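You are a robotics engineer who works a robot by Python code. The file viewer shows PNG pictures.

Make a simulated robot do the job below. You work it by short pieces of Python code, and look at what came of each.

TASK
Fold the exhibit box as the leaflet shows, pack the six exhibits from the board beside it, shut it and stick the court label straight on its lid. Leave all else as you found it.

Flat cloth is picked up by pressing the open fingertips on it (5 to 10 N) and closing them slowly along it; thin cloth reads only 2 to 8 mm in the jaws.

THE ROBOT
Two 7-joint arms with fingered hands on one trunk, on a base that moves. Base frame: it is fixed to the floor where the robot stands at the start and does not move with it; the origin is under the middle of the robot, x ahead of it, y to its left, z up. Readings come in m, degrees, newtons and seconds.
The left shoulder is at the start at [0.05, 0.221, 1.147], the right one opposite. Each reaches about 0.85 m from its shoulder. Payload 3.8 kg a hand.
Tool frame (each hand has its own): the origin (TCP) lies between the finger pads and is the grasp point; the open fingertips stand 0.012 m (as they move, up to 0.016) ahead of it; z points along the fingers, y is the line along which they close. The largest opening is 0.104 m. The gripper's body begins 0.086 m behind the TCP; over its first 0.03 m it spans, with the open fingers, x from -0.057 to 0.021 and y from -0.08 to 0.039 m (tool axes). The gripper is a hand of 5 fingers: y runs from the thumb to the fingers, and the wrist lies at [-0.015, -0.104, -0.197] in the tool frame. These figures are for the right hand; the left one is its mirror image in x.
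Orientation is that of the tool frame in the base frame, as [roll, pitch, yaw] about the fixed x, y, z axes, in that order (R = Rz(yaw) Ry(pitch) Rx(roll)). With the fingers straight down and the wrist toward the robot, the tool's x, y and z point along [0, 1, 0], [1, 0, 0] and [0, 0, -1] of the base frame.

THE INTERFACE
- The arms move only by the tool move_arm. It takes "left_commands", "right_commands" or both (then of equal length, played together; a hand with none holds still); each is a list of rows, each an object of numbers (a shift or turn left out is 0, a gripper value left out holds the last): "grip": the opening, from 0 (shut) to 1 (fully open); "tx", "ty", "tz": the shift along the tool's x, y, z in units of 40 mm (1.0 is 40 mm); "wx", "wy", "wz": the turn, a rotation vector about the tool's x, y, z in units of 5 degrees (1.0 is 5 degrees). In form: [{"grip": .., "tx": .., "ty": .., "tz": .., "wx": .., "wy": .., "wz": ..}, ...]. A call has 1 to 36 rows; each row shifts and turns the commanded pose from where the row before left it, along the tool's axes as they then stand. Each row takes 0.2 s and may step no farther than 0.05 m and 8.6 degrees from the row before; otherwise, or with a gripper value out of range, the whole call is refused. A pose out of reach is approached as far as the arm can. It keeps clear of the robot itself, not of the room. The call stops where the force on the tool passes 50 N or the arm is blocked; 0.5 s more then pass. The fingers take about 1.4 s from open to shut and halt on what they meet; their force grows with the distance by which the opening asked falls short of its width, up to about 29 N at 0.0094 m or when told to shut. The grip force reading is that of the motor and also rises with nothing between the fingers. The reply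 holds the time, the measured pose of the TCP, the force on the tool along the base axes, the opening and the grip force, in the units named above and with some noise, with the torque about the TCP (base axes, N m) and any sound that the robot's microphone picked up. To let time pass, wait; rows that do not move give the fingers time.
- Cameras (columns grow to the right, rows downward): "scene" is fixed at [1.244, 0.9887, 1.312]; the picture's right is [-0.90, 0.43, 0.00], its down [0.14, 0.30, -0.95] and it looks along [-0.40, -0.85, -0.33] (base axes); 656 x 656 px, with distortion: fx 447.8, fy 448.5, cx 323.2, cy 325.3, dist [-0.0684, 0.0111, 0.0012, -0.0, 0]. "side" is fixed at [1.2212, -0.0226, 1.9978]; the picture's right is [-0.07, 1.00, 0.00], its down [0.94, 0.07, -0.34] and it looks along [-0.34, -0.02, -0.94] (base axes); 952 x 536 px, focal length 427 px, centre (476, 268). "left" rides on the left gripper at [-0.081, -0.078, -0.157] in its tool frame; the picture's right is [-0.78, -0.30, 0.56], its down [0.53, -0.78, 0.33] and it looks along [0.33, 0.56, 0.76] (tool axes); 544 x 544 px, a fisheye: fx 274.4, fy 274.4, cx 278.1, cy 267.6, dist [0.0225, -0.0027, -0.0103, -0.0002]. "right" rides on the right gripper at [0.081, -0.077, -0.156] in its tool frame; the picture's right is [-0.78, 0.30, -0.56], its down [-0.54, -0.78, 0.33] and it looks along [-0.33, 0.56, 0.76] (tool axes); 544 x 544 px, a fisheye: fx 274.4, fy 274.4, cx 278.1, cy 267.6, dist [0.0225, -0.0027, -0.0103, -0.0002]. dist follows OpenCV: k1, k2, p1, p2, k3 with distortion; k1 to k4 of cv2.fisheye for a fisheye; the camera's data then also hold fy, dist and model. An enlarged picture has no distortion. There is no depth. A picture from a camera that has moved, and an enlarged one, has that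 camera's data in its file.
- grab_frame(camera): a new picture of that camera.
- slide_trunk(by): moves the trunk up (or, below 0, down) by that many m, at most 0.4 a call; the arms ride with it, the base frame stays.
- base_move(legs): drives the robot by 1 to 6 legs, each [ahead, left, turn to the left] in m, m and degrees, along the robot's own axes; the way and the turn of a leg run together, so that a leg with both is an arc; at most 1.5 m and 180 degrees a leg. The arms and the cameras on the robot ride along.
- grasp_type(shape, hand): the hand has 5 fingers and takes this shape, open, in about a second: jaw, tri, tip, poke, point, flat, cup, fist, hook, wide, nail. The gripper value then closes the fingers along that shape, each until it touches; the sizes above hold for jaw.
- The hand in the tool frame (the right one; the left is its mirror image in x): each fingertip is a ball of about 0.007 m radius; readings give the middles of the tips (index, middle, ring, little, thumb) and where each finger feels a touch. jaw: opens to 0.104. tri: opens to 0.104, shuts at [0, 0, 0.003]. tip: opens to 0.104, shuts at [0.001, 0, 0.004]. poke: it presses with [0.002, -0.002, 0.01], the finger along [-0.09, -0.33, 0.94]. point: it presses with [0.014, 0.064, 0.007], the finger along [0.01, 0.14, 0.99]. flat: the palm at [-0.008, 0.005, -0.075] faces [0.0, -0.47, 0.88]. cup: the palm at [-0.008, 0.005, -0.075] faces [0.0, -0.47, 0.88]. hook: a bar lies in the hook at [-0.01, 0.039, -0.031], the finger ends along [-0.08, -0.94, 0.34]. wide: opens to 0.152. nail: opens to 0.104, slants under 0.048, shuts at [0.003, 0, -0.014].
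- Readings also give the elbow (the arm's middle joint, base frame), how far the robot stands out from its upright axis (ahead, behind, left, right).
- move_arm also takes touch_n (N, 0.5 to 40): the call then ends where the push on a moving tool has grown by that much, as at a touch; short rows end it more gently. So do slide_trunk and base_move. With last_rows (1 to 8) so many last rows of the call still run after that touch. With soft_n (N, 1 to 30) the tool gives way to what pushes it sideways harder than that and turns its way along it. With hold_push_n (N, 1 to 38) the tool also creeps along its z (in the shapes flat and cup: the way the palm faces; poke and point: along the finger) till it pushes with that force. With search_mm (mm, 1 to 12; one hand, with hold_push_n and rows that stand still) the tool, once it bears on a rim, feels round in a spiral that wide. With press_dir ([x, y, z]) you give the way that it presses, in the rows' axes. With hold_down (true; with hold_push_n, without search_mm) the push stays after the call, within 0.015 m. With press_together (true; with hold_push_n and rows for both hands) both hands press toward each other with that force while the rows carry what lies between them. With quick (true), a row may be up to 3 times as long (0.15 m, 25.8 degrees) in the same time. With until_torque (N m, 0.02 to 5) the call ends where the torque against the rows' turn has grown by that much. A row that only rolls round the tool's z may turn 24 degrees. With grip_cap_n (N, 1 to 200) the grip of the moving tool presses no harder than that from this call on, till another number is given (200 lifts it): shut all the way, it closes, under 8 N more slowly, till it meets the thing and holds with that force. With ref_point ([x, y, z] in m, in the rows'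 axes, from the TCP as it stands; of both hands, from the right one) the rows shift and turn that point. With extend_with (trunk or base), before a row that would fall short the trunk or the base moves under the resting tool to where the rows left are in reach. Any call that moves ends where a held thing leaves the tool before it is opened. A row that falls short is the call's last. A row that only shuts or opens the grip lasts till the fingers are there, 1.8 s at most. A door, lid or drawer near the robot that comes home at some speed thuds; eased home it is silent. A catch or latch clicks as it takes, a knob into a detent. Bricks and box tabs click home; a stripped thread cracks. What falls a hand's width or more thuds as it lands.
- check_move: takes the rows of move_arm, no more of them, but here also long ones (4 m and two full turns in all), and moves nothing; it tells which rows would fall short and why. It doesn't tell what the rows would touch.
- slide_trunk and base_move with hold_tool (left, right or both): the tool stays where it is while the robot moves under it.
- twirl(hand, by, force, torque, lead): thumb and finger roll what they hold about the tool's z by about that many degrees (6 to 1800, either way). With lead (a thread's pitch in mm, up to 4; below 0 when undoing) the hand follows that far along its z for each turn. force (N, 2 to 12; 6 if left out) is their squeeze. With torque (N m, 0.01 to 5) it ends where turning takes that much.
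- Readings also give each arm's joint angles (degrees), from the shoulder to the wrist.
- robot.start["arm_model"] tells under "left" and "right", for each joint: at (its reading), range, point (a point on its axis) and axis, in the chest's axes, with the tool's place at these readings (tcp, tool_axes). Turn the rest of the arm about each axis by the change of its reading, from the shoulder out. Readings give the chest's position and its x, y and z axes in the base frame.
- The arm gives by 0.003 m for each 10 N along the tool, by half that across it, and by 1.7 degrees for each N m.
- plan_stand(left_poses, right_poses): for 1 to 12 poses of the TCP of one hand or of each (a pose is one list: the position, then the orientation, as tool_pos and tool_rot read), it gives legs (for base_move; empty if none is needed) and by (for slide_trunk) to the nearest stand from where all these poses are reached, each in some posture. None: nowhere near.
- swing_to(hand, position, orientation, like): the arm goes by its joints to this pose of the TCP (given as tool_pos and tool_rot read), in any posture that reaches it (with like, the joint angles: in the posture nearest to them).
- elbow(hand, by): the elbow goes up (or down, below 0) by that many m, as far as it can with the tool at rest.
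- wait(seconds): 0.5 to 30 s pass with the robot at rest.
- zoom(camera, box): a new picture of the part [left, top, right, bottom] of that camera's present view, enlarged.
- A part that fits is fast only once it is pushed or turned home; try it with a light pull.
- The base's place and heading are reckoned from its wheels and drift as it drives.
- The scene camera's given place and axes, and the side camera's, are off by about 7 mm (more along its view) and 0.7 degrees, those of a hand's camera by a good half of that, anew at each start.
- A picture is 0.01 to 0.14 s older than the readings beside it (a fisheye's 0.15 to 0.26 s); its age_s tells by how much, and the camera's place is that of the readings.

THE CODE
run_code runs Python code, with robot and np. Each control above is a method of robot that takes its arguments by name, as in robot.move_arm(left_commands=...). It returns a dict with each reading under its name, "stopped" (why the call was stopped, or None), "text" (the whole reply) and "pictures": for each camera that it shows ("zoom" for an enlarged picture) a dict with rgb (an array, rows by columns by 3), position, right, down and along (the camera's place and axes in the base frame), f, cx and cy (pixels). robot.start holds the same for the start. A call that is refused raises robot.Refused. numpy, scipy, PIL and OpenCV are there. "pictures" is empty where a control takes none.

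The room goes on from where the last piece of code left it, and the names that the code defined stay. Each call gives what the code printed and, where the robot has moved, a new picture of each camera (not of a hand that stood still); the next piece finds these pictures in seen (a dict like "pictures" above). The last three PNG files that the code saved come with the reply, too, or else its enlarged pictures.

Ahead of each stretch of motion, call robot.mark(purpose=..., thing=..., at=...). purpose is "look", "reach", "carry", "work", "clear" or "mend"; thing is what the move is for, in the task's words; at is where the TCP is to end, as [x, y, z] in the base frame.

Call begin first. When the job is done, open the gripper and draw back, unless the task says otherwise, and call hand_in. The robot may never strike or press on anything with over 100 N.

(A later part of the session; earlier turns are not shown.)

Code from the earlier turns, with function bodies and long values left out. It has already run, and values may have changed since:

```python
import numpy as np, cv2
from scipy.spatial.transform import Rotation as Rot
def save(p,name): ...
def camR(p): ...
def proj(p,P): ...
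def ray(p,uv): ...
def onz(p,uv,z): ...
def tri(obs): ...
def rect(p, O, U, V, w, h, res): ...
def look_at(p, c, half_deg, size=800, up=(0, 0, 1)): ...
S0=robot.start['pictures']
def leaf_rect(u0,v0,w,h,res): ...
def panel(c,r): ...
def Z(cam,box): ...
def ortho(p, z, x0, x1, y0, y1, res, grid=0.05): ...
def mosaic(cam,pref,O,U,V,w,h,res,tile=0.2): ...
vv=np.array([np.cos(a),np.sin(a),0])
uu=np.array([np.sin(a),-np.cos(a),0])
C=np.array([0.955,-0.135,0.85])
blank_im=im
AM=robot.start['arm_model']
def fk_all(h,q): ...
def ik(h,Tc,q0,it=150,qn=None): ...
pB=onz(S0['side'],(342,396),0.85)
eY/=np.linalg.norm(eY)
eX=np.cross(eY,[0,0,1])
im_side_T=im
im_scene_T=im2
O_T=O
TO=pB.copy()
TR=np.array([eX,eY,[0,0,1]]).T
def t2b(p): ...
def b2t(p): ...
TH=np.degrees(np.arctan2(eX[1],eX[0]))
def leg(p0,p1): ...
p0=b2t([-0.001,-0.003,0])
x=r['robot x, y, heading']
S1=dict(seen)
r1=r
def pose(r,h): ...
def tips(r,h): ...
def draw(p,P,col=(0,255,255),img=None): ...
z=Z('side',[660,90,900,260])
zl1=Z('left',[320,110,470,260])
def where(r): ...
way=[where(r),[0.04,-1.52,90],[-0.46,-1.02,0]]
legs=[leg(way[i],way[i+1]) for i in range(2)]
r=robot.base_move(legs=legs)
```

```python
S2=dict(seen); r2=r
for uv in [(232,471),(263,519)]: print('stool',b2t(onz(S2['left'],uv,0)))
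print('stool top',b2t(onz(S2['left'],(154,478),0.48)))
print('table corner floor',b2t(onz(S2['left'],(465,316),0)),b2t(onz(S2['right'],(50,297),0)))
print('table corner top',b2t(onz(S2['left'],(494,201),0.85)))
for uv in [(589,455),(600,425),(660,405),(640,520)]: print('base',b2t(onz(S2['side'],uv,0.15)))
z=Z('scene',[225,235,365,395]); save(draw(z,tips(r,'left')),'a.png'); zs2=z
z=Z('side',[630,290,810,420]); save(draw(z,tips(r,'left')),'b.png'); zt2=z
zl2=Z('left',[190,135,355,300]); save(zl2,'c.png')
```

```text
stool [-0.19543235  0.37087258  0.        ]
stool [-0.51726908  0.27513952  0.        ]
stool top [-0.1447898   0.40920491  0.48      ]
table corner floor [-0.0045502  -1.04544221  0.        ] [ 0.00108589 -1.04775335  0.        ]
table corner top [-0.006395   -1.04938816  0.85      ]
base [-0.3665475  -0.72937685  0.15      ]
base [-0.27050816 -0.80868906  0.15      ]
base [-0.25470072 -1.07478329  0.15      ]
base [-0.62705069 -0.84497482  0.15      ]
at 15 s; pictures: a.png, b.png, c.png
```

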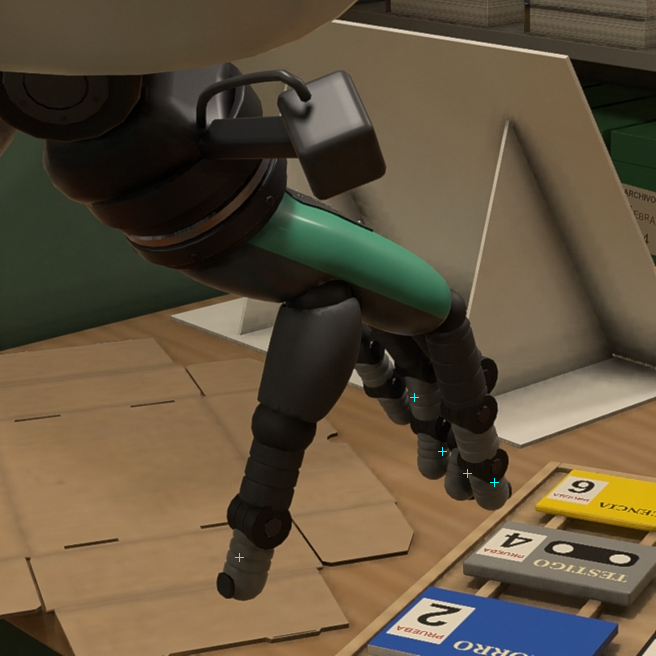

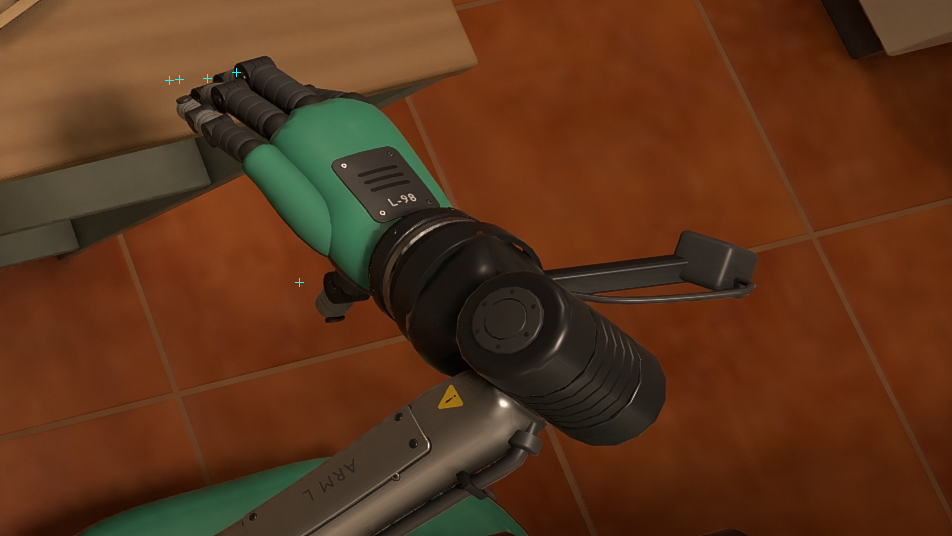

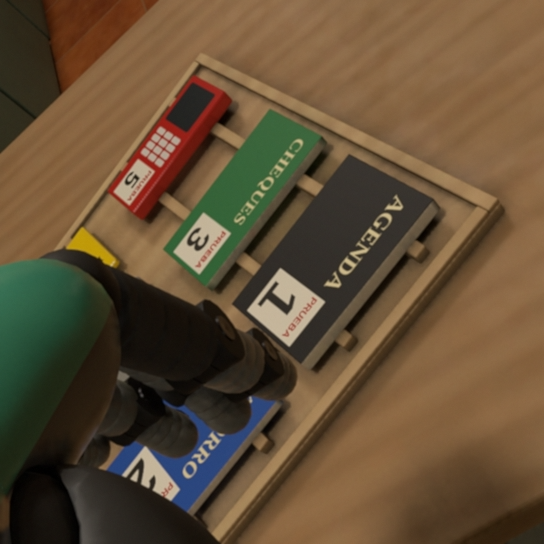

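```python
print('plate',tri([(S0['side'],(555,56)),(S0['scene'],(556,312))]))
print('knee',tri([(S0['side'],(540,104)),(S0['scene'],(478,345))]))
print('head',tri([(S1['side'],(776,8)),(S1['left'],(540,200))]) if 0 else '')
ZT=0.85
def Rz(a): return Rot.from_euler('z',a,degrees=True).as_matrix()
def Rx(a): return Rot.from_euler('x',a,degrees=True).as_matrix()
def Ry(a): return Rot.from_euler('y',a,degrees=True).as_matrix()
RD=np.array([[0,1,0],[1,0,0],[0,0,-1]],float).T
def ori(az,pitch=0,roll=0):
    # fingers down, wrist behind, hand heading az; pitch>0 tips the fingers forward; roll>0 tips the fingers to the left
    return Rz(az)@Rx(roll)@Ry(-pitch)@RD
def HT(R,p):
    T=np.eye(4);T[:3,:3]=R;T[:3,3]=p;return T
def chestT(X,Y,hd,dz=0): return HT(Rz(hd),[X,Y,0])@HT(Ry(8.1),[0.0119,0,1.1519+dz])
def test(h,Ts,ch,q=None,verbose=True):
    q=AM[h]['at'] if q is None else q; out=[]
    lo,hi=np.array(AM[h]['range']).T
    for T in Ts:
        q,e=ik(h,np.linalg.inv(ch)@T,q); _,P,_=fk_all(h,q); Pw=P@ch[:3,:3].T+ch[:3,3]
        out.append((q,e,Pw))
        if verbose: print(h[0],'err %.4f'%e,np.round(q),'marg %.0f'%np.minimum(q-lo,hi-q).min(),'el',np.round(Pw[3],2),'wr',np.round(Pw[5],2))
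    return out
B0=HT(Rz(66.3),[0.15,-0.29,ZT])
def bp(B,u,v,z): return (B@[u,v,z,1])[:3]
for st in [(-0.40,-0.38,0),(-0.40,-0.42,10)]:
    ch=chestT(*st); print(st)
    test('left',[HT(ori(-60),bp(B0,-0.03,0.05,0.012))],ch)
    test('right',[HT(ori(25),bp(B0,-0.03,-0.16,0.01)),HT(ori(25),bp(B0,-0.03,-0.05,0.08)),HT(ori(60),bp(B0,-0.2,-0.0,0.01))],ch)
    print(' rot')
    Ts=[]
    for s in np.linspace(0,1,7):
        B=HT(Rz(66.3-156.3*s),[0.15-0.1*min(1,s*3),-0.29,ZT]); Ts.append(HT(ori(156.3-156.3*s),bp(B,0,-0.081,0.055)))
    test('right',Ts[::-1],ch)
```

```text
plate (array([0.0816106 , 0.15204286, 0.92168881]), array([0.0003, 0.0003]))
knee (array([0.27895582, 0.09561046, 0.85784512]), array([0.0456, 0.0456]))
head 
(-0.4, -0.38, 0)
l err 0.0000 [ 44.  37. -38. 108.  62. -75. -15.] marg 36 el [-0.19  0.    0.96] wr [ 0.05 -0.2   1.06]
r err 0.0959 [-66. 147.  55.  91.  65. -23.  57.] marg 0 el [-0.1  -0.74  1.2 ] wr [ 0.12 -0.53  1.07]
r err 0.0542 [-66. 147.  67. 102.  66. -40.  60.] marg 0 el [-0.1  -0.74  1.21] wr [ 0.06 -0.46  1.12]
r err 0.0000 [-66. 129.  56. 114.  92. -30.  -2.] marg 0 el [-0.15 -0.81  1.19] wr [ 0.03 -0.57  1.06]
 rot
r err 0.0817 [-66. 147.  70. 135.  53. -66. 110.] marg 0 el [-0.1  -0.74  1.21] wr [-0.12 -0.42  1.11]
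r err 0.0279 [-66. 147.  68. 133.  51. -59.  88.] marg 0 el [-0.1  -0.74  1.21] wr [-0.1  -0.42  1.1 ]
r err 0.0000 [-62. 145.  63. 126.  64. -40.  52.] marg 2 el [-0.11 -0.75  1.22] wr [-0.05 -0.45  1.1 ]
r err 0.0000 [-65. 143.  64. 112. 106. -35. -14.] marg 1 el [-0.11 -0.76  1.21] wr [ 0.03 -0.47  1.1 ]
r err 0.0193 [-66. 147.  63.  97. 137. -45. -64.] marg 0 el [-0.1  -0.74  1.2 ] wr [ 0.09 -0.49  1.1 ]
r err 0.0947 [-66. 147.  63.  89. 144. -52. -95.] marg 0 el [-0.1  -0.74  1.2 ] wr [ 0.13 -0.51  1.12]
r err 0.1731 [ -66.  147.   64.   85.  145.  -55. -124.] marg 0 el [-0.1  -0.74  1.21] wr [ 0.14 -0.53  1.12]
(-0.4, -0.42, 10)
l err 0.0000 [ 51.  29. -43.  99.  66. -76. -24.] marg 39 el [-0.22 -0.04  0.97] wr [ 0.05 -0.2   1.06]
r err 0.0536 [-66. 147.  53.  86.  69. -28.  58.] marg 0 el [-0.04 -0.72  1.2 ] wr [ 0.16 -0.49  1.06]
r err 0.0222 [-66. 147.  67.  99.  66. -49.  64.] marg 0 el [-0.04 -0.72  1.21] wr [ 0.09 -0.43  1.13]
r err 0.0000 [-64. 119.  54. 121.  78. -32.  14.] marg 2 el [-0.11 -0.84  1.18] wr [ 0.03 -0.57  1.06]
 rot
r err 0.0745 [-66. 147.  71. 133.  56. -72. 116.] marg 0 el [-0.04 -0.72  1.21] wr [-0.1  -0.41  1.12]
r err 0.0198 [-66. 147.  68. 133.  51. -66.  95.] marg 0 el [-0.04 -0.72  1.21] wr [-0.1  -0.41  1.1 ]
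r err 0.0000 [-62. 140.  63. 129.  58. -46.  62.] marg 4 el [-0.06 -0.76  1.21] wr [-0.05 -0.45  1.1 ]
r err 0.0000 [-61. 137.  59. 117.  96. -32.   1.] marg 5 el [-0.06 -0.77  1.22] wr [ 0.03 -0.47  1.1 ]
r err 0.0000 [-66. 143.  63.  98. 133. -45. -56.] marg 0 el [-0.04 -0.74  1.2 ] wr [ 0.11 -0.47  1.1 ]
r err 0.0586 [-66. 147.  61.  83. 146. -56. -92.] marg 0 el [-0.04 -0.72  1.2 ] wr [ 0.17 -0.48  1.11]
r err 0.1350 [ -66.  147.   63.   80.  142.  -60. -115.] marg 0 el [-0.04 -0.72  1.2 ] wr [ 0.18 -0.49  1.13]
at 15 s; pictures: none, as the robot has not moved
```

```python
from scipy.optimize import least_squares
QN={'left':np.array([40,45,-25,110,65,-75,0.]),'right':np.array([40,45,-25,110,65,-75,0.])}
for h in ['left','right']:
    T,P,A=fk_all(h,QN[h]); print(h,np.round(P[[3,5]],3),np.round(T,2))
T,P,A=fk_all('right',[40,45,25,110,-65,-75,0]); print(np.round(P[[3,5]],3),np.round(T,2))
T,P,A=fk_all('right',AM['right']['at']); print(np.round(P,3))
```

```text
left [[ 0.199  0.419 -0.148]
 [ 0.443  0.264  0.011]] [[ 0.62  0.77  0.11  0.54]
 [ 0.78 -0.61 -0.12  0.16]
 [-0.03  0.16 -0.99 -0.17]
 [ 0.    0.    0.    1.  ]]
right [[ 0.199 -0.419 -0.147]
 [ 0.442 -0.264  0.011]] [[-0.62  0.77  0.11  0.53]
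 [ 0.78  0.61  0.12 -0.16]
 [ 0.03  0.16 -0.99 -0.17]
 [ 0.    0.    0.    1.  ]]
[[ 0.187 -0.436 -0.134]
 [ 0.309 -0.472  0.17 ]] [[ 0.85  0.14 -0.5   0.24]
 [-0.42 -0.38 -0.82 -0.68]
 [-0.3   0.92 -0.26  0.21]
 [ 0.    0.    0.    1.  ]]
[[ 0.04  -0.152  0.   ]
 [ 0.04  -0.221  0.   ]
 [ 0.039 -0.305 -0.024]
 [ 0.063 -0.506 -0.065]
 [ 0.152 -0.521 -0.004]
 [ 0.327 -0.491  0.132]
 [ 0.366 -0.491  0.093]]
at 15 s; pictures: none, as the robot has not moved
```

```python
def ik(h,Tc,q0,it=200,qn=None):
    lo,hi=np.array(AM[h]['range']).T; q=np.array(q0,float); mid=(lo+hi)/2; half=(hi-lo)/2
    for k in range(it):
        T,P,A=fk_all(h,q)
        e=np.r_[Tc[:3,3]-T[:3,3],0.2*Rot.from_matrix(Tc[:3,:3]@T[:3,:3].T).as_rotvec()]
        J=np.vstack([np.cross(A,T[:3,3]-P).T,0.2*A.T])
        x=(q-mid)/half; g=-(x**5)*0.25-np.radians(q-QN[h])*np.array([.05,.05,.05,0,0,0,0])
        if k>it*0.6: g*=0
        if k>it*0.6 and np.linalg.norm(e)<2e-5: break
        Jp=J.T@np.linalg.inv(J@J.T+1e-4*np.eye(6))
        dq=np.degrees(Jp@e+(np.eye(7)-Jp@J)@g); s=max(1,np.abs(dq).max()/8); q=np.clip(q+dq/s,lo,hi)
    return q,np.linalg.norm(e)
def test(h,Ts,ch,q=None,verbose=True):
    q=QN[h] if q is None else q; out=[]
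    lo,hi=np.array(AM[h]['range']).T
    for T in Ts:
        q,e=ik(h,np.linalg.inv(ch)@T,q,it=60); _,P,_=fk_all(h,q); Pw=P@ch[:3,:3].T+ch[:3,3]
        out.append((q,e,Pw))
        if verbose: print(h[0],'err %.4f'%e,np.round(q),'marg %.0f'%np.minimum(q-lo,hi-q).min(),'el',np.round(Pw[3],2),'wr',np.round(Pw[5],2))
    return out
for st in [(-0.39,-0.36,0),(-0.39,-0.42,12)]:
    ch=chestT(*st); print(st)
    test('left',[HT(ori(-60),bp(B0,-0.03,0.05,0.012))],ch)
    test('right',[HT(ori(25),bp(B0,-0.03,-0.16,0.01)),HT(ori(25),bp(B0,-0.03,-0.05,0.08)),HT(ori(60),bp(B0,-0.2,-0.0,0.01))],ch)
    print(' rot')
    Ts=[]
    for s in np.linspace(0,1,7):
        B=HT(Rz(66.3-156.3*s),[0.15-0.1*min(1,s*3),-0.29,ZT]); Ts.append(HT(ori(156.3-156.3*s),bp(B,0,-0.081,0.055)))
    test('right',Ts[::-1],ch)
```

```text
(-0.39, -0.36, 0)
l err 0.0000 [ 46.  38. -43. 110.  62. -73. -11.] marg 34 el [-0.17  0.02  0.97] wr [ 0.05 -0.2   1.06]
r err 0.0000 [ 65.   9. -46.  63.  36. -66.  10.] marg 32 el [-0.08 -0.61  1.01] wr [ 0.2  -0.44  1.06]
r err 0.0000 [ 65.  16. -52.  92.  37. -83.  30.] marg 32 el [-0.09 -0.64  1.01] wr [ 0.1  -0.4   1.13]
r err 0.0000 [ 41.  48. -39. 116.  68. -70. -14.] marg 28 el [-0.21 -0.79  0.98] wr [ 0.03 -0.57  1.06]
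 rot
r err 0.0006 [  65.   12.  -76.  124.   24. -115.   87.] marg 0 el [-0.09 -0.61  0.99] wr [-0.14 -0.31  1.1 ]
r err 0.0000 [ 60.  28. -69. 133.  31. -95.  59.] marg 11 el [-0.12 -0.69  0.99] wr [-0.11 -0.38  1.1 ]
r err 0.0000 [ 52.  36. -54. 129.  49. -80.  22.] marg 15 el [-0.15 -0.73  0.98] wr [-0.05 -0.45  1.1 ]
r err 0.0000 [ 54.  35. -49. 115.  72. -78. -16.] marg 29 el [-0.14 -0.73  0.99] wr [ 0.03 -0.47  1.1 ]
r err 0.0000 [ 64.  28. -53.  94.  88. -85. -49.] marg 30 el [-0.11 -0.7   1.01] wr [ 0.11 -0.47  1.1 ]
r err 0.0000 [  81.    6.  -60.   46.   95. -100.  -90.] marg 15 el [-0.05 -0.58  1.07] wr [ 0.23 -0.42  1.1 ]
r err 0.0579 [  92.  -12.  -63.   14.   88. -105. -127.] marg 10 el [-0.06 -0.49  1.13] wr [ 0.25 -0.38  1.12]
(-0.39, -0.42, 12)
l err 0.0000 [ 52.  29. -47.  99.  67. -75. -23.] marg 40 el [-0.22 -0.03  0.97] wr [ 0.05 -0.2   1.06]
r err 0.0000 [ 60.  19. -42.  74.  32. -71.  20.] marg 42 el [-0.05 -0.65  0.99] wr [ 0.2  -0.44  1.06]
r err 0.0000 [ 63.  23. -50.  98.  34. -87.  38.] marg 28 el [-0.04 -0.67  1.  ] wr [ 0.1  -0.4   1.13]
r err 0.0000 [ 33.  58. -35. 125.  63. -65.   0.] marg 19 el [-0.15 -0.84  1.  ] wr [ 0.03 -0.57  1.06]
 rot
r err 0.0128 [  72.   13.  -80.  121.   31. -115.  100.] marg 0 el [-0.03 -0.61  1.02] wr [-0.14 -0.31  1.1 ]
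r err 0.0000 [  64.   29.  -72.  132.   31. -100.   71.] marg 12 el [-0.05 -0.69  1.01] wr [-0.11 -0.38  1.1 ]
r err 0.0000 [ 52.  39. -55. 133.  43. -83.  34.] marg 11 el [-0.08 -0.75  0.98] wr [-0.05 -0.45  1.1 ]
r err 0.0000 [ 50.  41. -46. 121.  66. -76.  -5.] marg 23 el [-0.09 -0.76  0.99] wr [ 0.03 -0.47  1.1 ]
r err 0.0000 [ 58.  35. -48. 102.  85. -82. -40.] marg 33 el [-0.06 -0.73  1.  ] wr [ 0.11 -0.47  1.1 ]
r err 0.0000 [ 76.  18. -56.  61.  95. -96. -79.] marg 19 el [-0.02 -0.63  1.05] wr [ 0.23 -0.42  1.1 ]
r err 0.0398 [  91.   -6.  -59.   13.   86. -105. -123.] marg 10 el [-0.02 -0.51  1.13] wr [ 0.28 -0.38  1.11]
at 15 s; pictures: none, as the robot has not moved
```

```python
def xcam(p,T):
    q=dict(p); q['position']=T[:3,:3]@np.asarray(p['position'])+T[:3,3]
    for k in ['right','down','along']: q[k]=T[:3,:3]@np.asarray(p[k])
    return q
def baseT(r):
    x=r['robot x, y, heading']; return HT(Rz(x[2]),[x[0],x[1],0])
c1=xcam(S1['side'],np.linalg.inv(baseT(r1))); c2=xcam(S2['side'],np.linalg.inv(baseT(r2)))
print('knee L',tri([(S0['side'],(541,104)),(c1,(701,212))]))
print('knee R',tri([(S0['side'],(474,102)),(c1,(683,165))]))
save(Z('side',[570,380,850,536]),'a.png')
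save(Z('left',[400,320,544,500]),'b.png')
```

```text
knee L (array([0.1793542 , 0.16078554, 0.67485701]), array([0.0922, 0.0922]))
knee R (array([ 0.11139052, -0.09010821,  0.58470996]), array([0.0934, 0.0934]))
at 15 s; pictures: a.png, b.png
```

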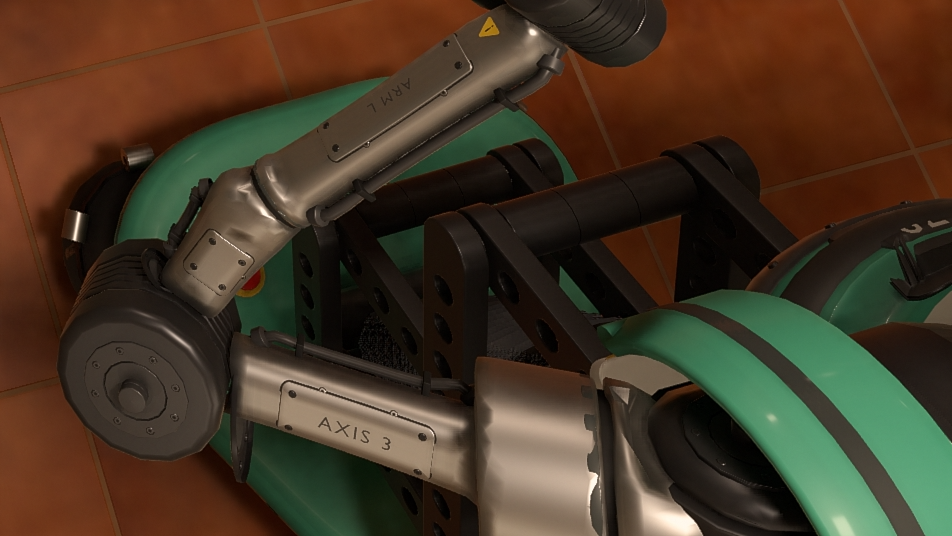

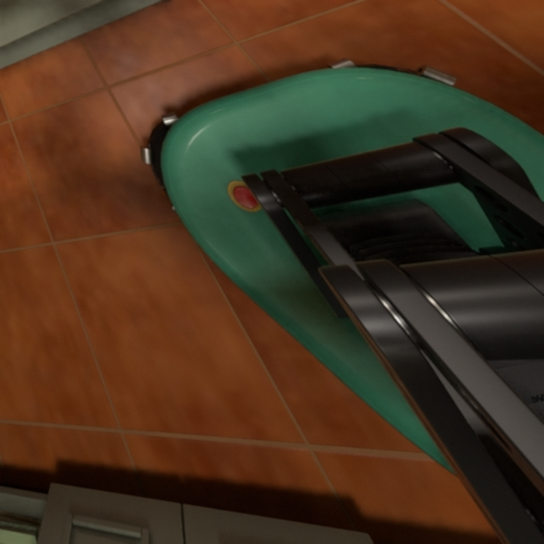

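```python
za=Z('side',[570,380,850,536]); zb_=Z('left',[400,320,544,500]); Ti=np.linalg.inv(baseT(r2))
print(tri([(S0['side'],(540,104)),(xcam(za,Ti),(455,250))]), tri([(S0['side'],(540,104)),(xcam(zb_,Ti),(365,310))]))
c1=xcam(S1['side'],np.linalg.inv(baseT(r1)))
print(tri([(S0['side'],(540,104)),(c1,(752,182))]))
```

```text
(array([0.13365709, 0.11953076, 0.76781702]), array([0.0105, 0.0105])) (array([0.16841483, 0.11965931, 0.79850985]), array([0.0035, 0.0035]))
(array([0.07298385, 0.1362415 , 0.6863255 ]), array([0.0006, 0.0006]))
at 15 s; pictures: 075_zoom.png, 076_zoom.png
```

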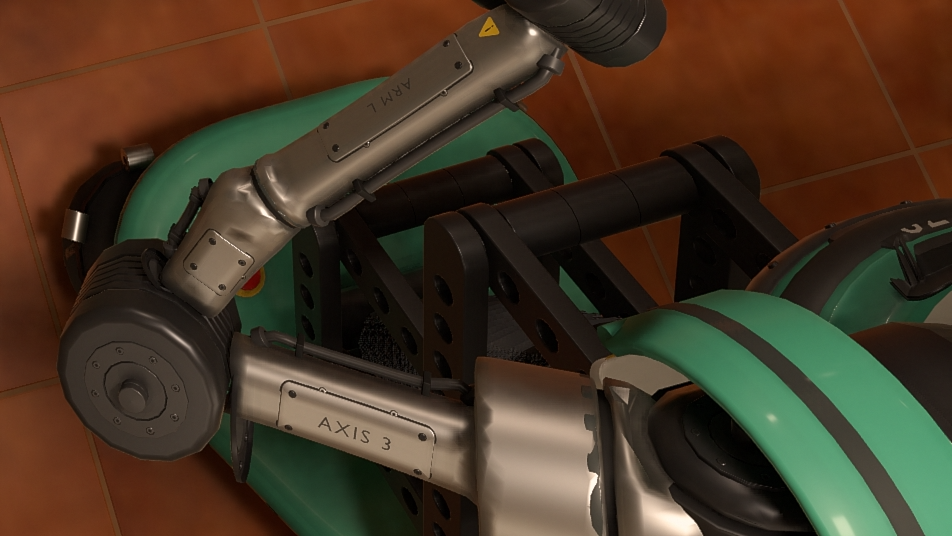

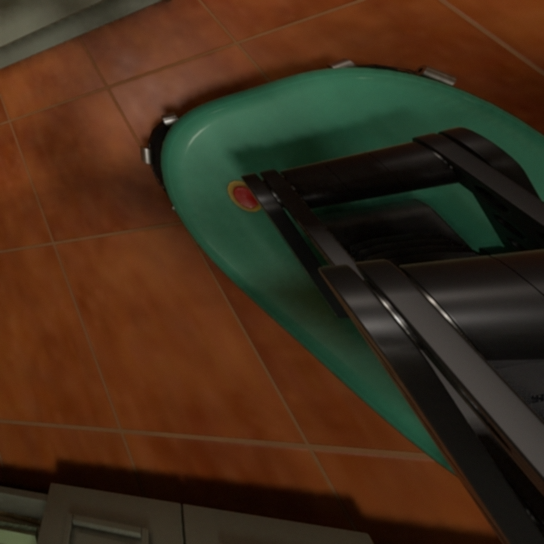

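```python
l=leg(where(r),[-0.395,-0.40,0]); print(l)
r=robot.base_move(legs=[l]); print(r['text']); print(where(r))
```

```text
[0.07885857352439615, 0.597772499930109, 2.4812539430051856]
time_s: 17.9
left_tool_pos: [1.0966, -0.2184, 1.0357]
left_tool_rot: [-179.9, 0.3, -73.6]
left_force: [0.3, 0.3, -1.4]
left_ft_torque: [0.04, 0.01, 0.01]
left_finger_gap: 0.104
left_gripper_force: 0.0
left_shape: jaw
left_fingertips: [[-0.0055, 0.0582, 0.0027], [0.0114, 0.0584, 0.0042], [0.0286, 0.0601, 0.0004], [0.0434, 0.0571, -0.0199], [0.0003, -0.0594, 0.0022]]
left_joint angles: [44.7, 54.8, -12.8, 138.5, 56.8, -107.9, 47.1]
left_elbow: [1.3921, -0.3737, 1.0265]
right_tool_pos: [0.8587, 0.4444, 1.0396]
right_tool_rot: [-180.0, 0.2, -73.6]
right_force: [-0.2, -0.2, 0.1]
right_ft_torque: [0.02, 0.02, 0.0]
right_finger_gap: 0.1039
right_gripper_force: 0.2
right_shape: jaw
right_fingertips: [[0.0056, 0.0579, 0.0026], [-0.0103, 0.0585, 0.0038], [-0.0278, 0.0596, 0.0005], [-0.0429, 0.0569, -0.0186], [0.0003, -0.059, 0.0018]]
right_joint angles: [-0.7, 73.8, 35.7, 107.6, 75.8, -82.9, 7.7]
right_elbow: [1.2259, 0.5856, 1.077]
trunk travel left (down, up): [-0.225, 0.231]
robot x, y, heading: [1.4311, 0.1188, -163.4]
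stands out: [0.534, 0.37, 0.537, 0.566]
chest position: [1.421, 0.114, 1.1523]
chest axes: [[-0.9497, -0.2796, -0.1413], [0.2827, -0.9592, -0.0021], [-0.135, -0.0419, 0.99]]
[np.float64(-0.38497398602625016), np.float64(-0.3923894280302535), np.float64(-1.08125394300518)]
at 18 s; pictures: scene, right, left, side
```

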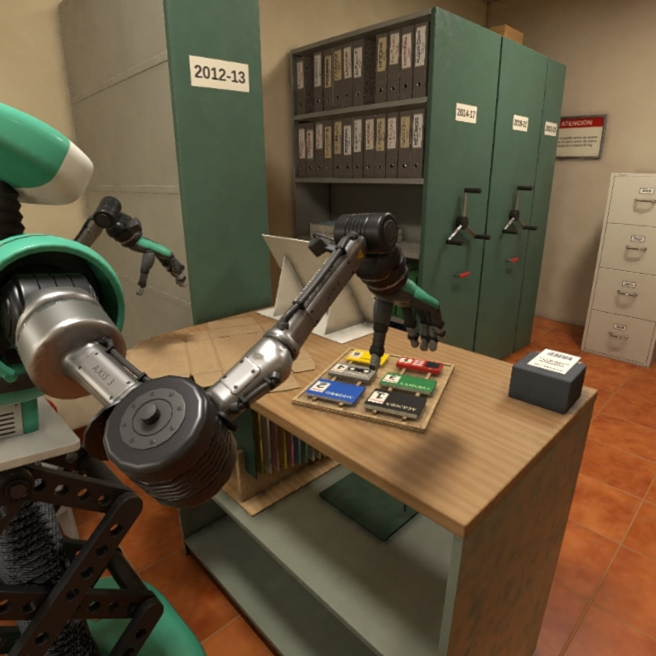

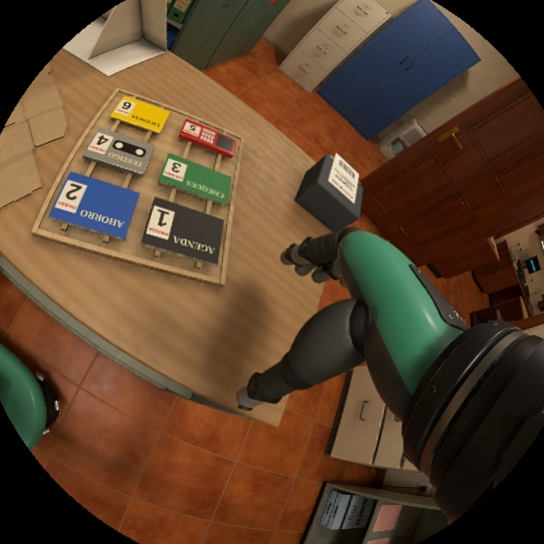

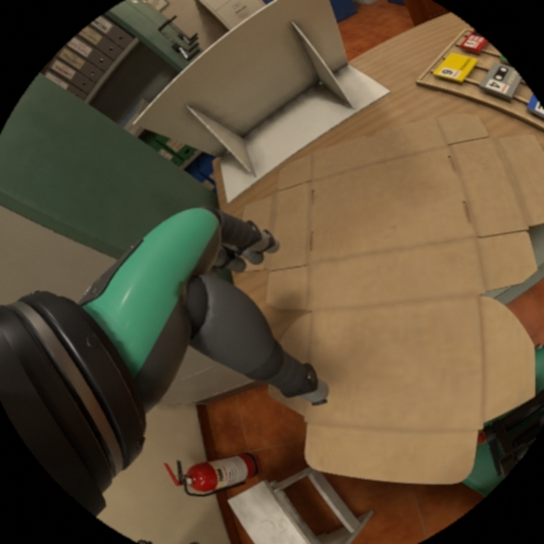

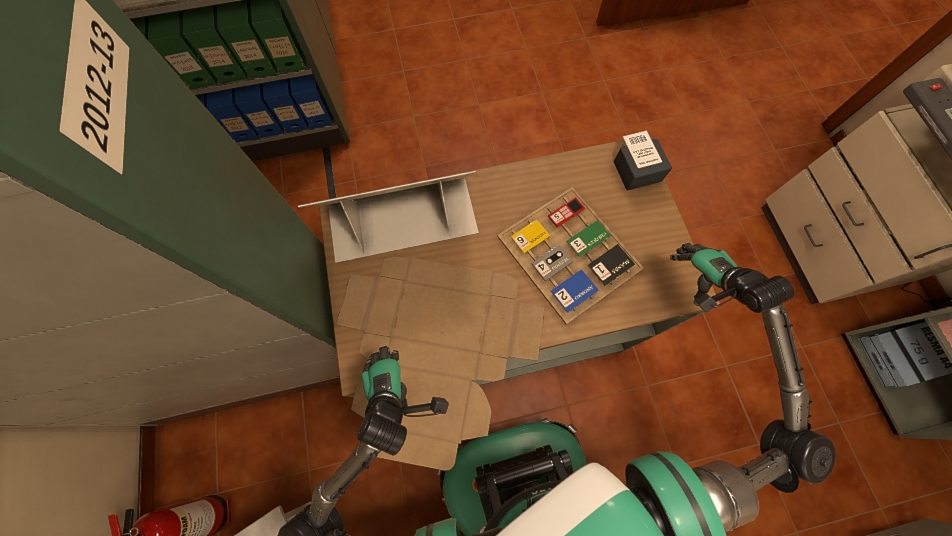

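```python
S3=dict(seen); r3=r
def Zat(cam,pref,P,half):
    c=proj(pref,P); c=(c.min(0)+c.max(0))/2; H_,W_=pref['rgb'].shape[:2]
    hw=half*W_/H_
    x0=np.clip(c[0]-hw,0,W_-2*hw); y0=np.clip(c[1]-half,0,H_-2*half)
    return Z(cam,[x0,y0,x0+2*hw,y0+2*half])
def crop(p,uv,half,scale,marks=None):
    x0,y0=int(uv[0]-half),int(uv[1]-half)
    M=np.array([[scale,0,-x0*scale],[0,scale,-y0*scale]],float)
    im=cv2.warpAffine(p['rgb'],M,(2*half*scale,2*half*scale),flags=cv2.INTER_CUBIC)
    return im,(x0,y0,scale)
def ball_view(p,P,rad=0.007,half=50,scale=4):
    uv=proj(p,P)[0]; im,(x0,y0,s)=crop(p,uv,half,scale)
    w=np.asarray(P)-p['position']; w=w/np.linalg.norm(w); a=np.cross(w,[0,0.3,1]);a/=np.linalg.norm(a);b=np.cross(w,a)
    for t in np.linspace(0,2*np.pi,24,endpoint=False):
        u=(proj(p,P+rad*(a*np.cos(t)+b*np.sin(t)))[0]-[x0,y0])*s; cv2.circle(im,(int(u[0]),int(u[1])),1,(0,255,255),-1)
    return im,(x0,y0,s)
ZF={}
tL=tips(r,'left');tRr=tips(r,'right')
ZF['scL']=Zat('scene',S3['scene'],tL,54); ZF['scR']=Zat('scene',S3['scene'],tRr,54)
ZF['sdL']=Zat('side',S3['side'],tL,44); ZF['sdR']=Zat('side',S3['side'],tRr,44)
ZF['Li']=Zat('left',S3['left'],tL[:1],45); ZF['Lt']=Zat('left',S3['left'],tL[4:],45)
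ZF['Ri']=Zat('right',S3['right'],tRr[:1],45); ZF['Rt']=Zat('right',S3['right'],tRr[4:],45)
rows=[];meta=[]
for k,P in [('Li',tL[0]),('Lt',tL[4]),('Ri',tRr[0]),('Rt',tRr[4])]:
    im,m=ball_view(ZF[k],P,half=100,scale=2); rows.append(im); meta.append(m)
save(np.hstack(rows),'a.png'); print(meta)
save(np.hstack([draw(ZF['scL'],tL),draw(ZF['scR'],tRr)]),'b.png')
save(np.vstack([draw(ZF['sdL'],tL),draw(ZF['sdR'],tRr)]),'c.png')
```

```text
[(175, 177, 2), (156, 142, 2), (173, 178, 2), (187, 140, 2)]
at 18 s; pictures: a.png, b.png, c.png
```

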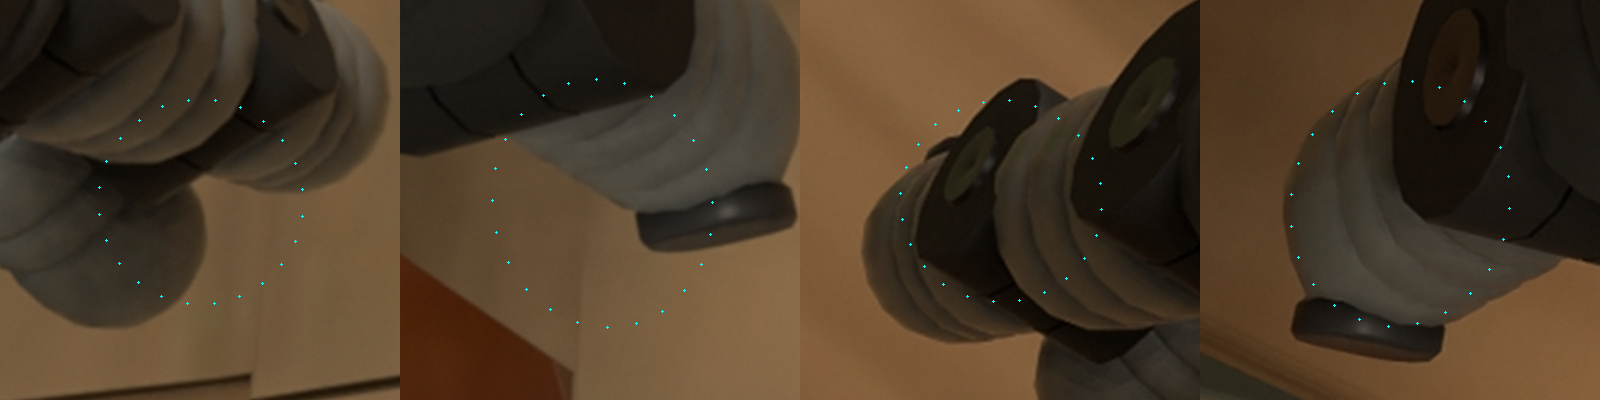

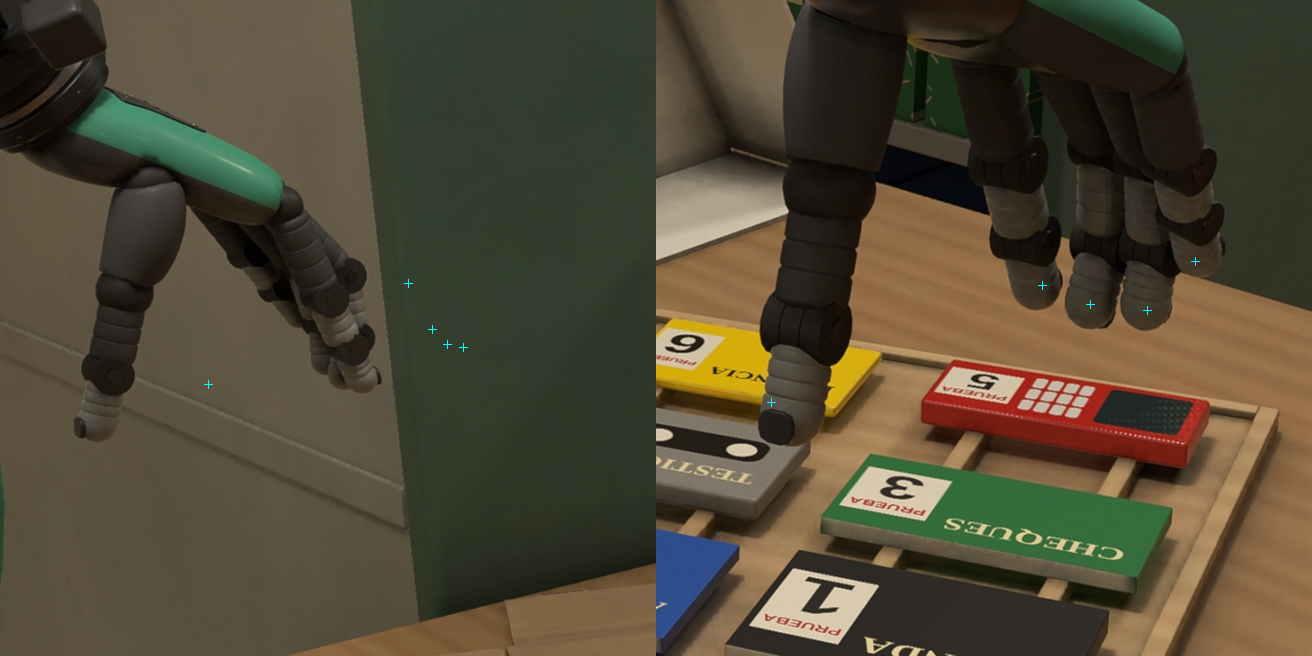

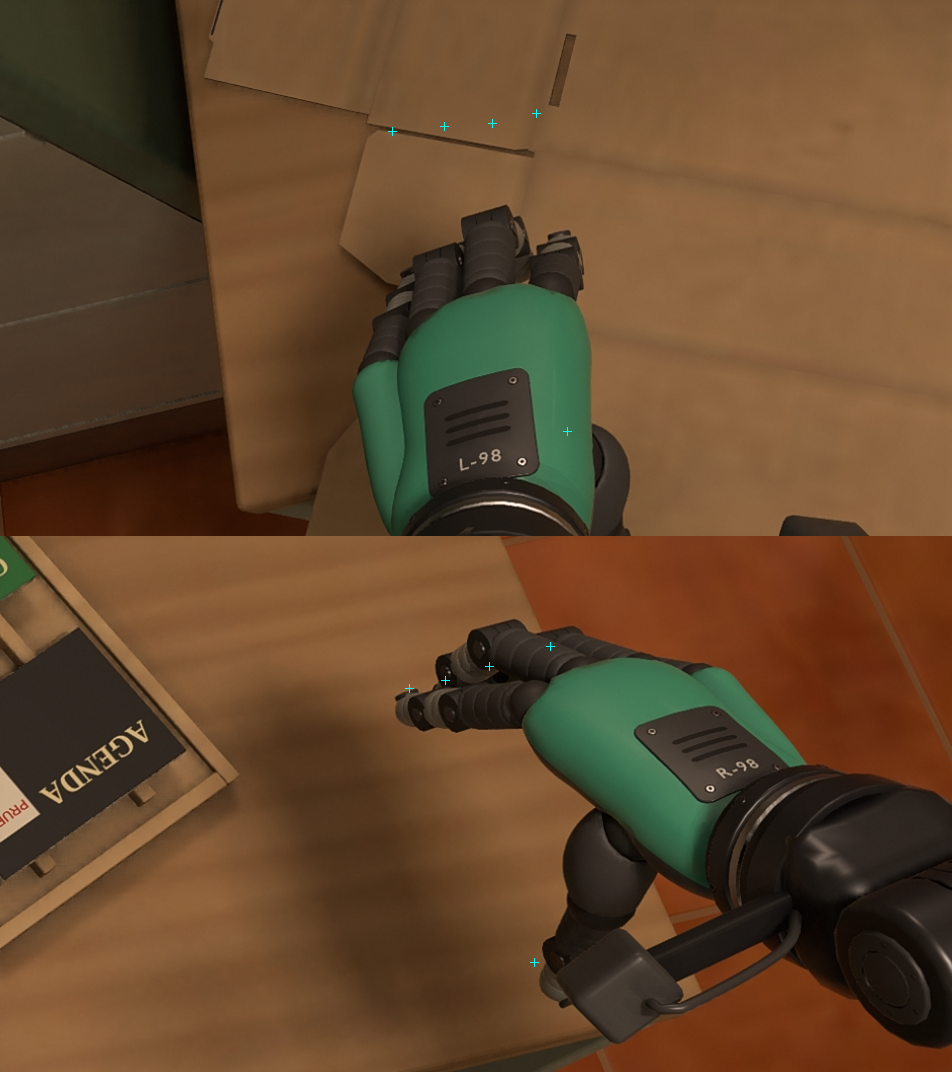

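```python
TWB=np.linalg.inv(HT(TR,TO))     # nominal base -> table frame
CAL=dict(side=np.zeros(6),scene=np.zeros(6),left=np.zeros(6),right=np.zeros(6))
STAND={0:np.zeros(3),1:np.zeros(3),2:np.zeros(3),3:np.zeros(3)}; CUR=3
def TWO(s,ST=None):
    d=(STAND if ST is None else ST)[s]; return HT(Rz(np.degrees(d[2])),[d[0],d[1],0])@TWB
def W(p,cam,s=None,C=None,ST=None,extra=None):
    d=(CAL if C is None else C)[cam]
    if extra is not None: d=d+extra
    q=dict(p); R=camR(p).T; pos=np.asarray(p['position'],float)
    dR=Rot.from_rotvec(d[3:]).as_matrix()
    if cam in('side','scene'): R=dR@R; pos=pos+d[:3]; T=TWB
    else: pos=pos+R@d[:3]; R=R@dR; T=TWO(CUR if s is None else s,ST)
    R=T[:3,:3]@R; q['position']=T[:3,:3]@pos+T[:3,3]; q['right'],q['down'],q['along']=R.T; q['cam']=cam
    return q
def virt(img,cam,O,U,V,res):
    pos=np.asarray(S0[cam]['position'],float); U=np.asarray(U,float);V=np.asarray(V,float)
    return dict(rgb=img,position=pos,right=U,down=V,along=np.cross(U,V),f=(pos[2]-O[2])/res,cx=(pos-O)@U/res,cy=(pos-O)@V/res)
Vside=virt(im_side_T,'side',O_T,-eY,-eX,0.001); Vscene=virt(im_scene_T,'scene',O_T,-eY,-eX,0.001)
Vblank=virt(blank_im,'side',C-uu*0.3+vv*0.4,uu,-vv,0.0005)
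# rough stand from slots in the left picture and fingertips
sl=[onz(W(Vblank,'side'),uv,0.85) for uv in [(842,885),(842,717),(372,885),(372,717)]]
ob=[onz(W(S3['left'],'left'),uv,0.85) for uv in [(313,197),(312,240),(452,163),(467,212)]]
sl.append(onz(W(Vside,'side'),(1152,654),0.85)); ob.append(onz(W(S3['right'],'right'),(279,427),0.85))
def fit2d(A,Bp):
    A=np.array(A)[:,:2];Bp=np.array(Bp)[:,:2];a=A-A.mean(0);b=Bp-Bp.mean(0)
    th=np.arctan2((a[:,0]*b[:,1]-a[:,1]*b[:,0]).sum(),(a*b).sum()); R=Rz(np.degrees(th))[:2,:2]; t=Bp.mean(0)-R@A.mean(0)
    return np.r_[t,th],np.round(A@R.T+t-Bp,4)
STAND[3],res=fit2d(ob,sl); print(STAND[3],np.degrees(STAND[3][2]),res)
def top(p,c,half,res,az=0):
    R=Rz(az); n=int(2*half/res); return rect(p,np.asarray(c)+R@[half,half,0],R@[0,-1,0],R@[-1,0,0],n,n,res)
save(np.hstack([top(W(S3['left'],'left'),[0.15,-0.4,0.85],0.4,0.001),top(W(S3['right'],'right'),[0.2,-0.7,0.85],0.4,0.001)]),'a.png')
```

```text
[-0.07158504 -0.00523656  0.0703388 ] 4.030116207304802 [[-0.0008 -0.0026]
 [-0.0001 -0.0033]
 [ 0.0002 -0.0032]
 [-0.0017 -0.0028]
 [ 0.0024  0.0119]]
at 18 s; pictures: a.png
```

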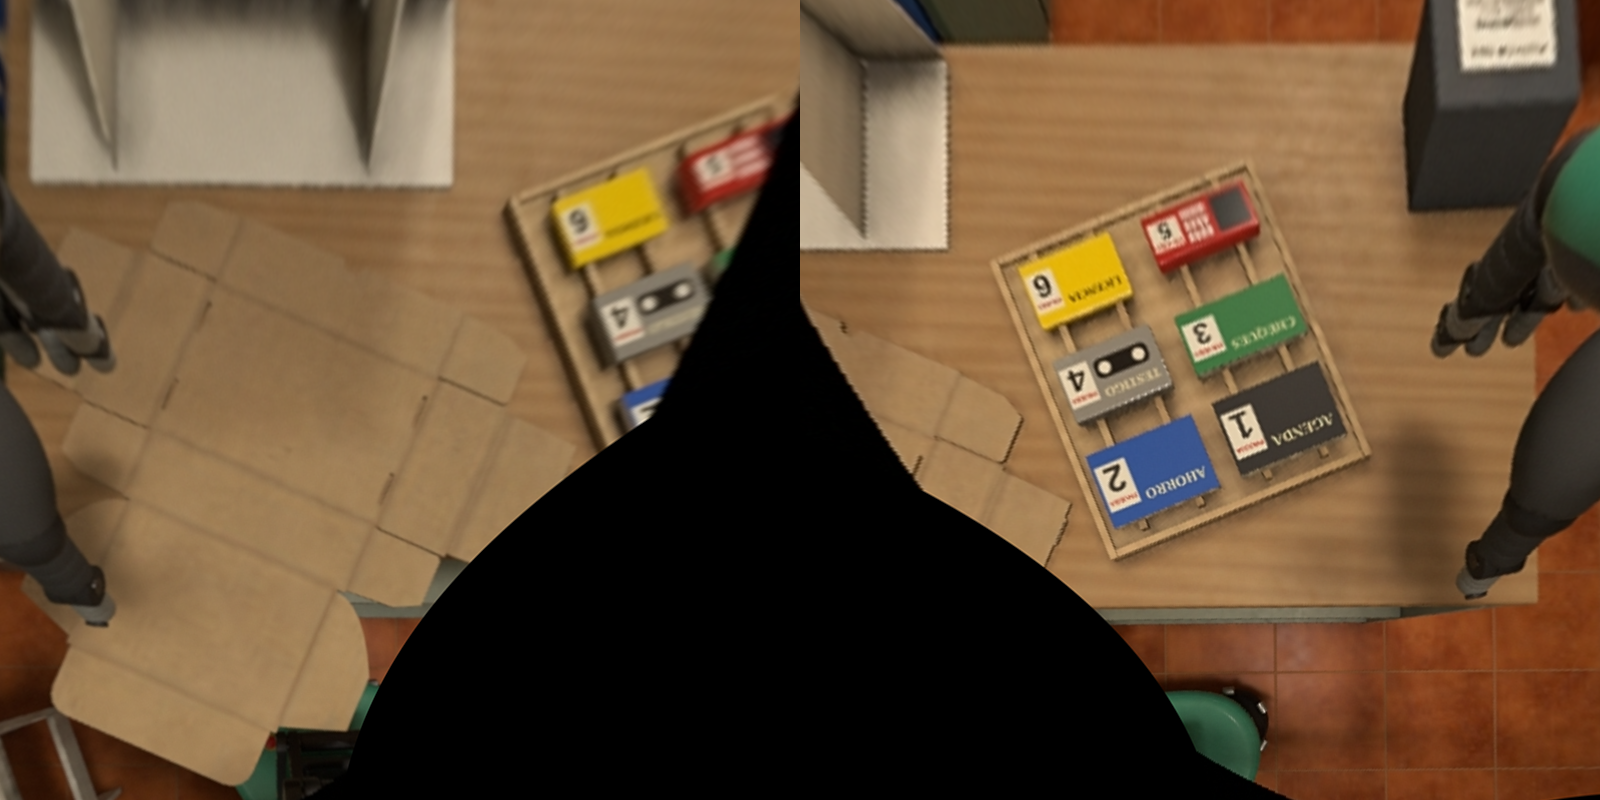

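```python
def gray(im): return cv2.cvtColor(im,cv2.COLOR_RGB2GRAY).astype(np.float32)
def match(pa,pb,X,half=0.018,srch=0.02,res=0.0004):
    A=gray(top(pa,X,half,res)); Bi=gray(top(pb,X,half+srch,res))
    A=cv2.GaussianBlur(A,(0,0),1.5);Bi=cv2.GaussianBlur(Bi,(0,0),1.5)
    m=cv2.matchTemplate(Bi,A,cv2.TM_CCOEFF_NORMED); j,i=np.unravel_index(m.argmax(),m.shape); sc=m[j,i]
    if not(0<j<m.shape[0]-1 and 0<i<m.shape[1]-1): return None,0
    dj=(m[j-1,i]-m[j+1,i])/(2*(m[j-1,i]-2*sc+m[j+1,i])); di=(m[j,i-1]-m[j,i+1])/(2*(m[j,i-1]-2*sc+m[j,i+1]))
    Xb=np.asarray(X)+[srch-(j+dj)*res,srch-(i+di)*res,0]
    return Xb,float(sc)
def full(cam): return W(seen[cam] if cam in seen else S3[cam],cam)
def Zw(cam,P,half,pref=None):
    pref=W(S3[cam],cam) if pref is None else pref
    return Zat(cam,pref,np.atleast_2d(P),half)
VS=W(Vside,'side')
def fromortho(px,z): return onz(VS,px,z)
FE={}
for n,px,z in [('e6',(666,336),.88),('e4',(703,430),.885),('e2',(735,526),.878),('e5',(790,287),.885),('e3',(824,383),.88),('e1',(858,476),.882),
  ('t1',(930,475),.882),('t3',(895,376),.88),('t2',(808,524),.878),('t4',(762,404),.885),('t5',(822,279),.885),('t6',(722,334),.88)]:
    FE[n]=dict(X=fromortho(px,z),plane=None,half=0.016)
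for n,px in [('s1',(301,417)),('s2',(268,494)),('s3',(517,511)),('s4',(483,588)),('j1',(313,379)),('j2',(249,528)),('j3',(538,477)),('j4',(472,626)),('sp',(385,550)),('j5',(606,506))]:
    FE[n]=dict(X=fromortho(px,0.85),plane='blank',half=0.022)
for n,px in [('lc1',(552,284)),('lc2',(129,279))]: FE[n]=dict(X=fromortho(px,0.85),plane='leaf',half=0.015)
FE['lab']=dict(X=fromortho((1127,170),0.935),plane=None,half=0.02)
OBS=[]; PICS=[]
def addpic(p,cam,s,grp): PICS.append((p,cam,s,grp)); return len(PICS)-1
iS=addpic(Vside,'side',0,None); iC=addpic(Vscene,'scene',0,None)
for n,f in FE.items():
    X=f['X']; OBS.append((iS,n,proj(VS,X)[0],0.0005)); txt=n
    pc=W(Vscene,'scene'); Xb,sc=match(VS,pc,X,f['half'],0.028)
    if sc>0.75: OBS.append((iC,n,proj(pc,Xb)[0],0.0008)); txt+=' scene %.2f %s'%(sc,np.round((Xb-X)[:2]*1000))
    for cam in ['left','right']:
        pf=W(S3[cam],cam); uv=proj(pf,X)[0]
        if not(20<uv[0]<524 and 20<uv[1]<524 and np.hypot(*(uv-272))<290): continue
        z=Zw(cam,X,60); pz=W(z,cam); Xb,sc=match(VS,pz,X,f['half'],0.022)
        if sc>0.75: OBS.append((addpic(z,cam,3,cam+'3'),n,proj(pz,Xb)[0],0.0005)); txt+=' %s %.2f %s'%(cam,sc,np.round((Xb-X)[:2]*1000))
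    print(txt)
```

```text
e6 scene 0.96 [ -9. -19.] left 0.95 [-13.   9.] right 0.94 [-19.  -6.]
e4 scene 0.96 [-10. -22.] right 0.94 [-15.  -6.]
e2 scene 0.97 [ -3. -15.] right 0.95 [-9. -2.]
e5 scene 0.92 [ -6. -14.] right 0.89 [-20.   1.]
e3 scene 0.97 [ -3. -13.] right 0.94 [-14.   2.]
e1 scene 0.97 [ -2. -14.] right 0.94 [-10.   2.]
t1 scene 0.96 [ -1. -12.] right 0.93 [-9.  6.]
t3 scene 0.96 [ -2. -12.] right 0.92 [-13.   5.]
t2 scene 0.96 [ -2. -14.] right 0.94 [-8.  0.]
t4 scene 0.98 [ -9. -20.] right 0.97 [-15.  -3.]
t5 scene 0.97 [ -5. -13.] right 0.92 [-20.   2.]
t6 scene 0.91 [ -8. -18.] left 0.85 [-13.  11.] right 0.90 [-18.  -3.]
s1 scene 0.96 [-1. -6.] left 0.97 [-2. -2.]
s2 scene 0.96 [-2. -9.] left 0.97 [-2. -2.]
s3 scene 0.92 [ 2. -3.] left 0.96 [-2. -2.]
s4 scene 0.93 [ 2. -5.] left 0.96 [-1. -3.]
j1 scene 0.97 [-1. -6.] left 0.98 [-3. -2.]
j2 scene 0.97 [ -2. -10.] left 0.98 [-2. -3.]
j3 scene 0.96 [ 3. -3.] left 0.97 [-2. -2.] right 0.96 [-10.   1.]
j4 scene 0.96 [ 2. -6.] left 0.98 [-1. -3.]
sp
j5 left 0.94 [-1. -1.] right 0.77 [-9.  3.]
lc1 scene 0.96 [5. 2.] left 0.98 [-4. -0.] right 0.98 [-14.   4.]
lc2 scene 0.98 [-5. -7.] left 1.00 [-4. -2.]
lab
at 18 s; pictures: 114_zoom.png, 115_zoom.png, 116_zoom.png
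```

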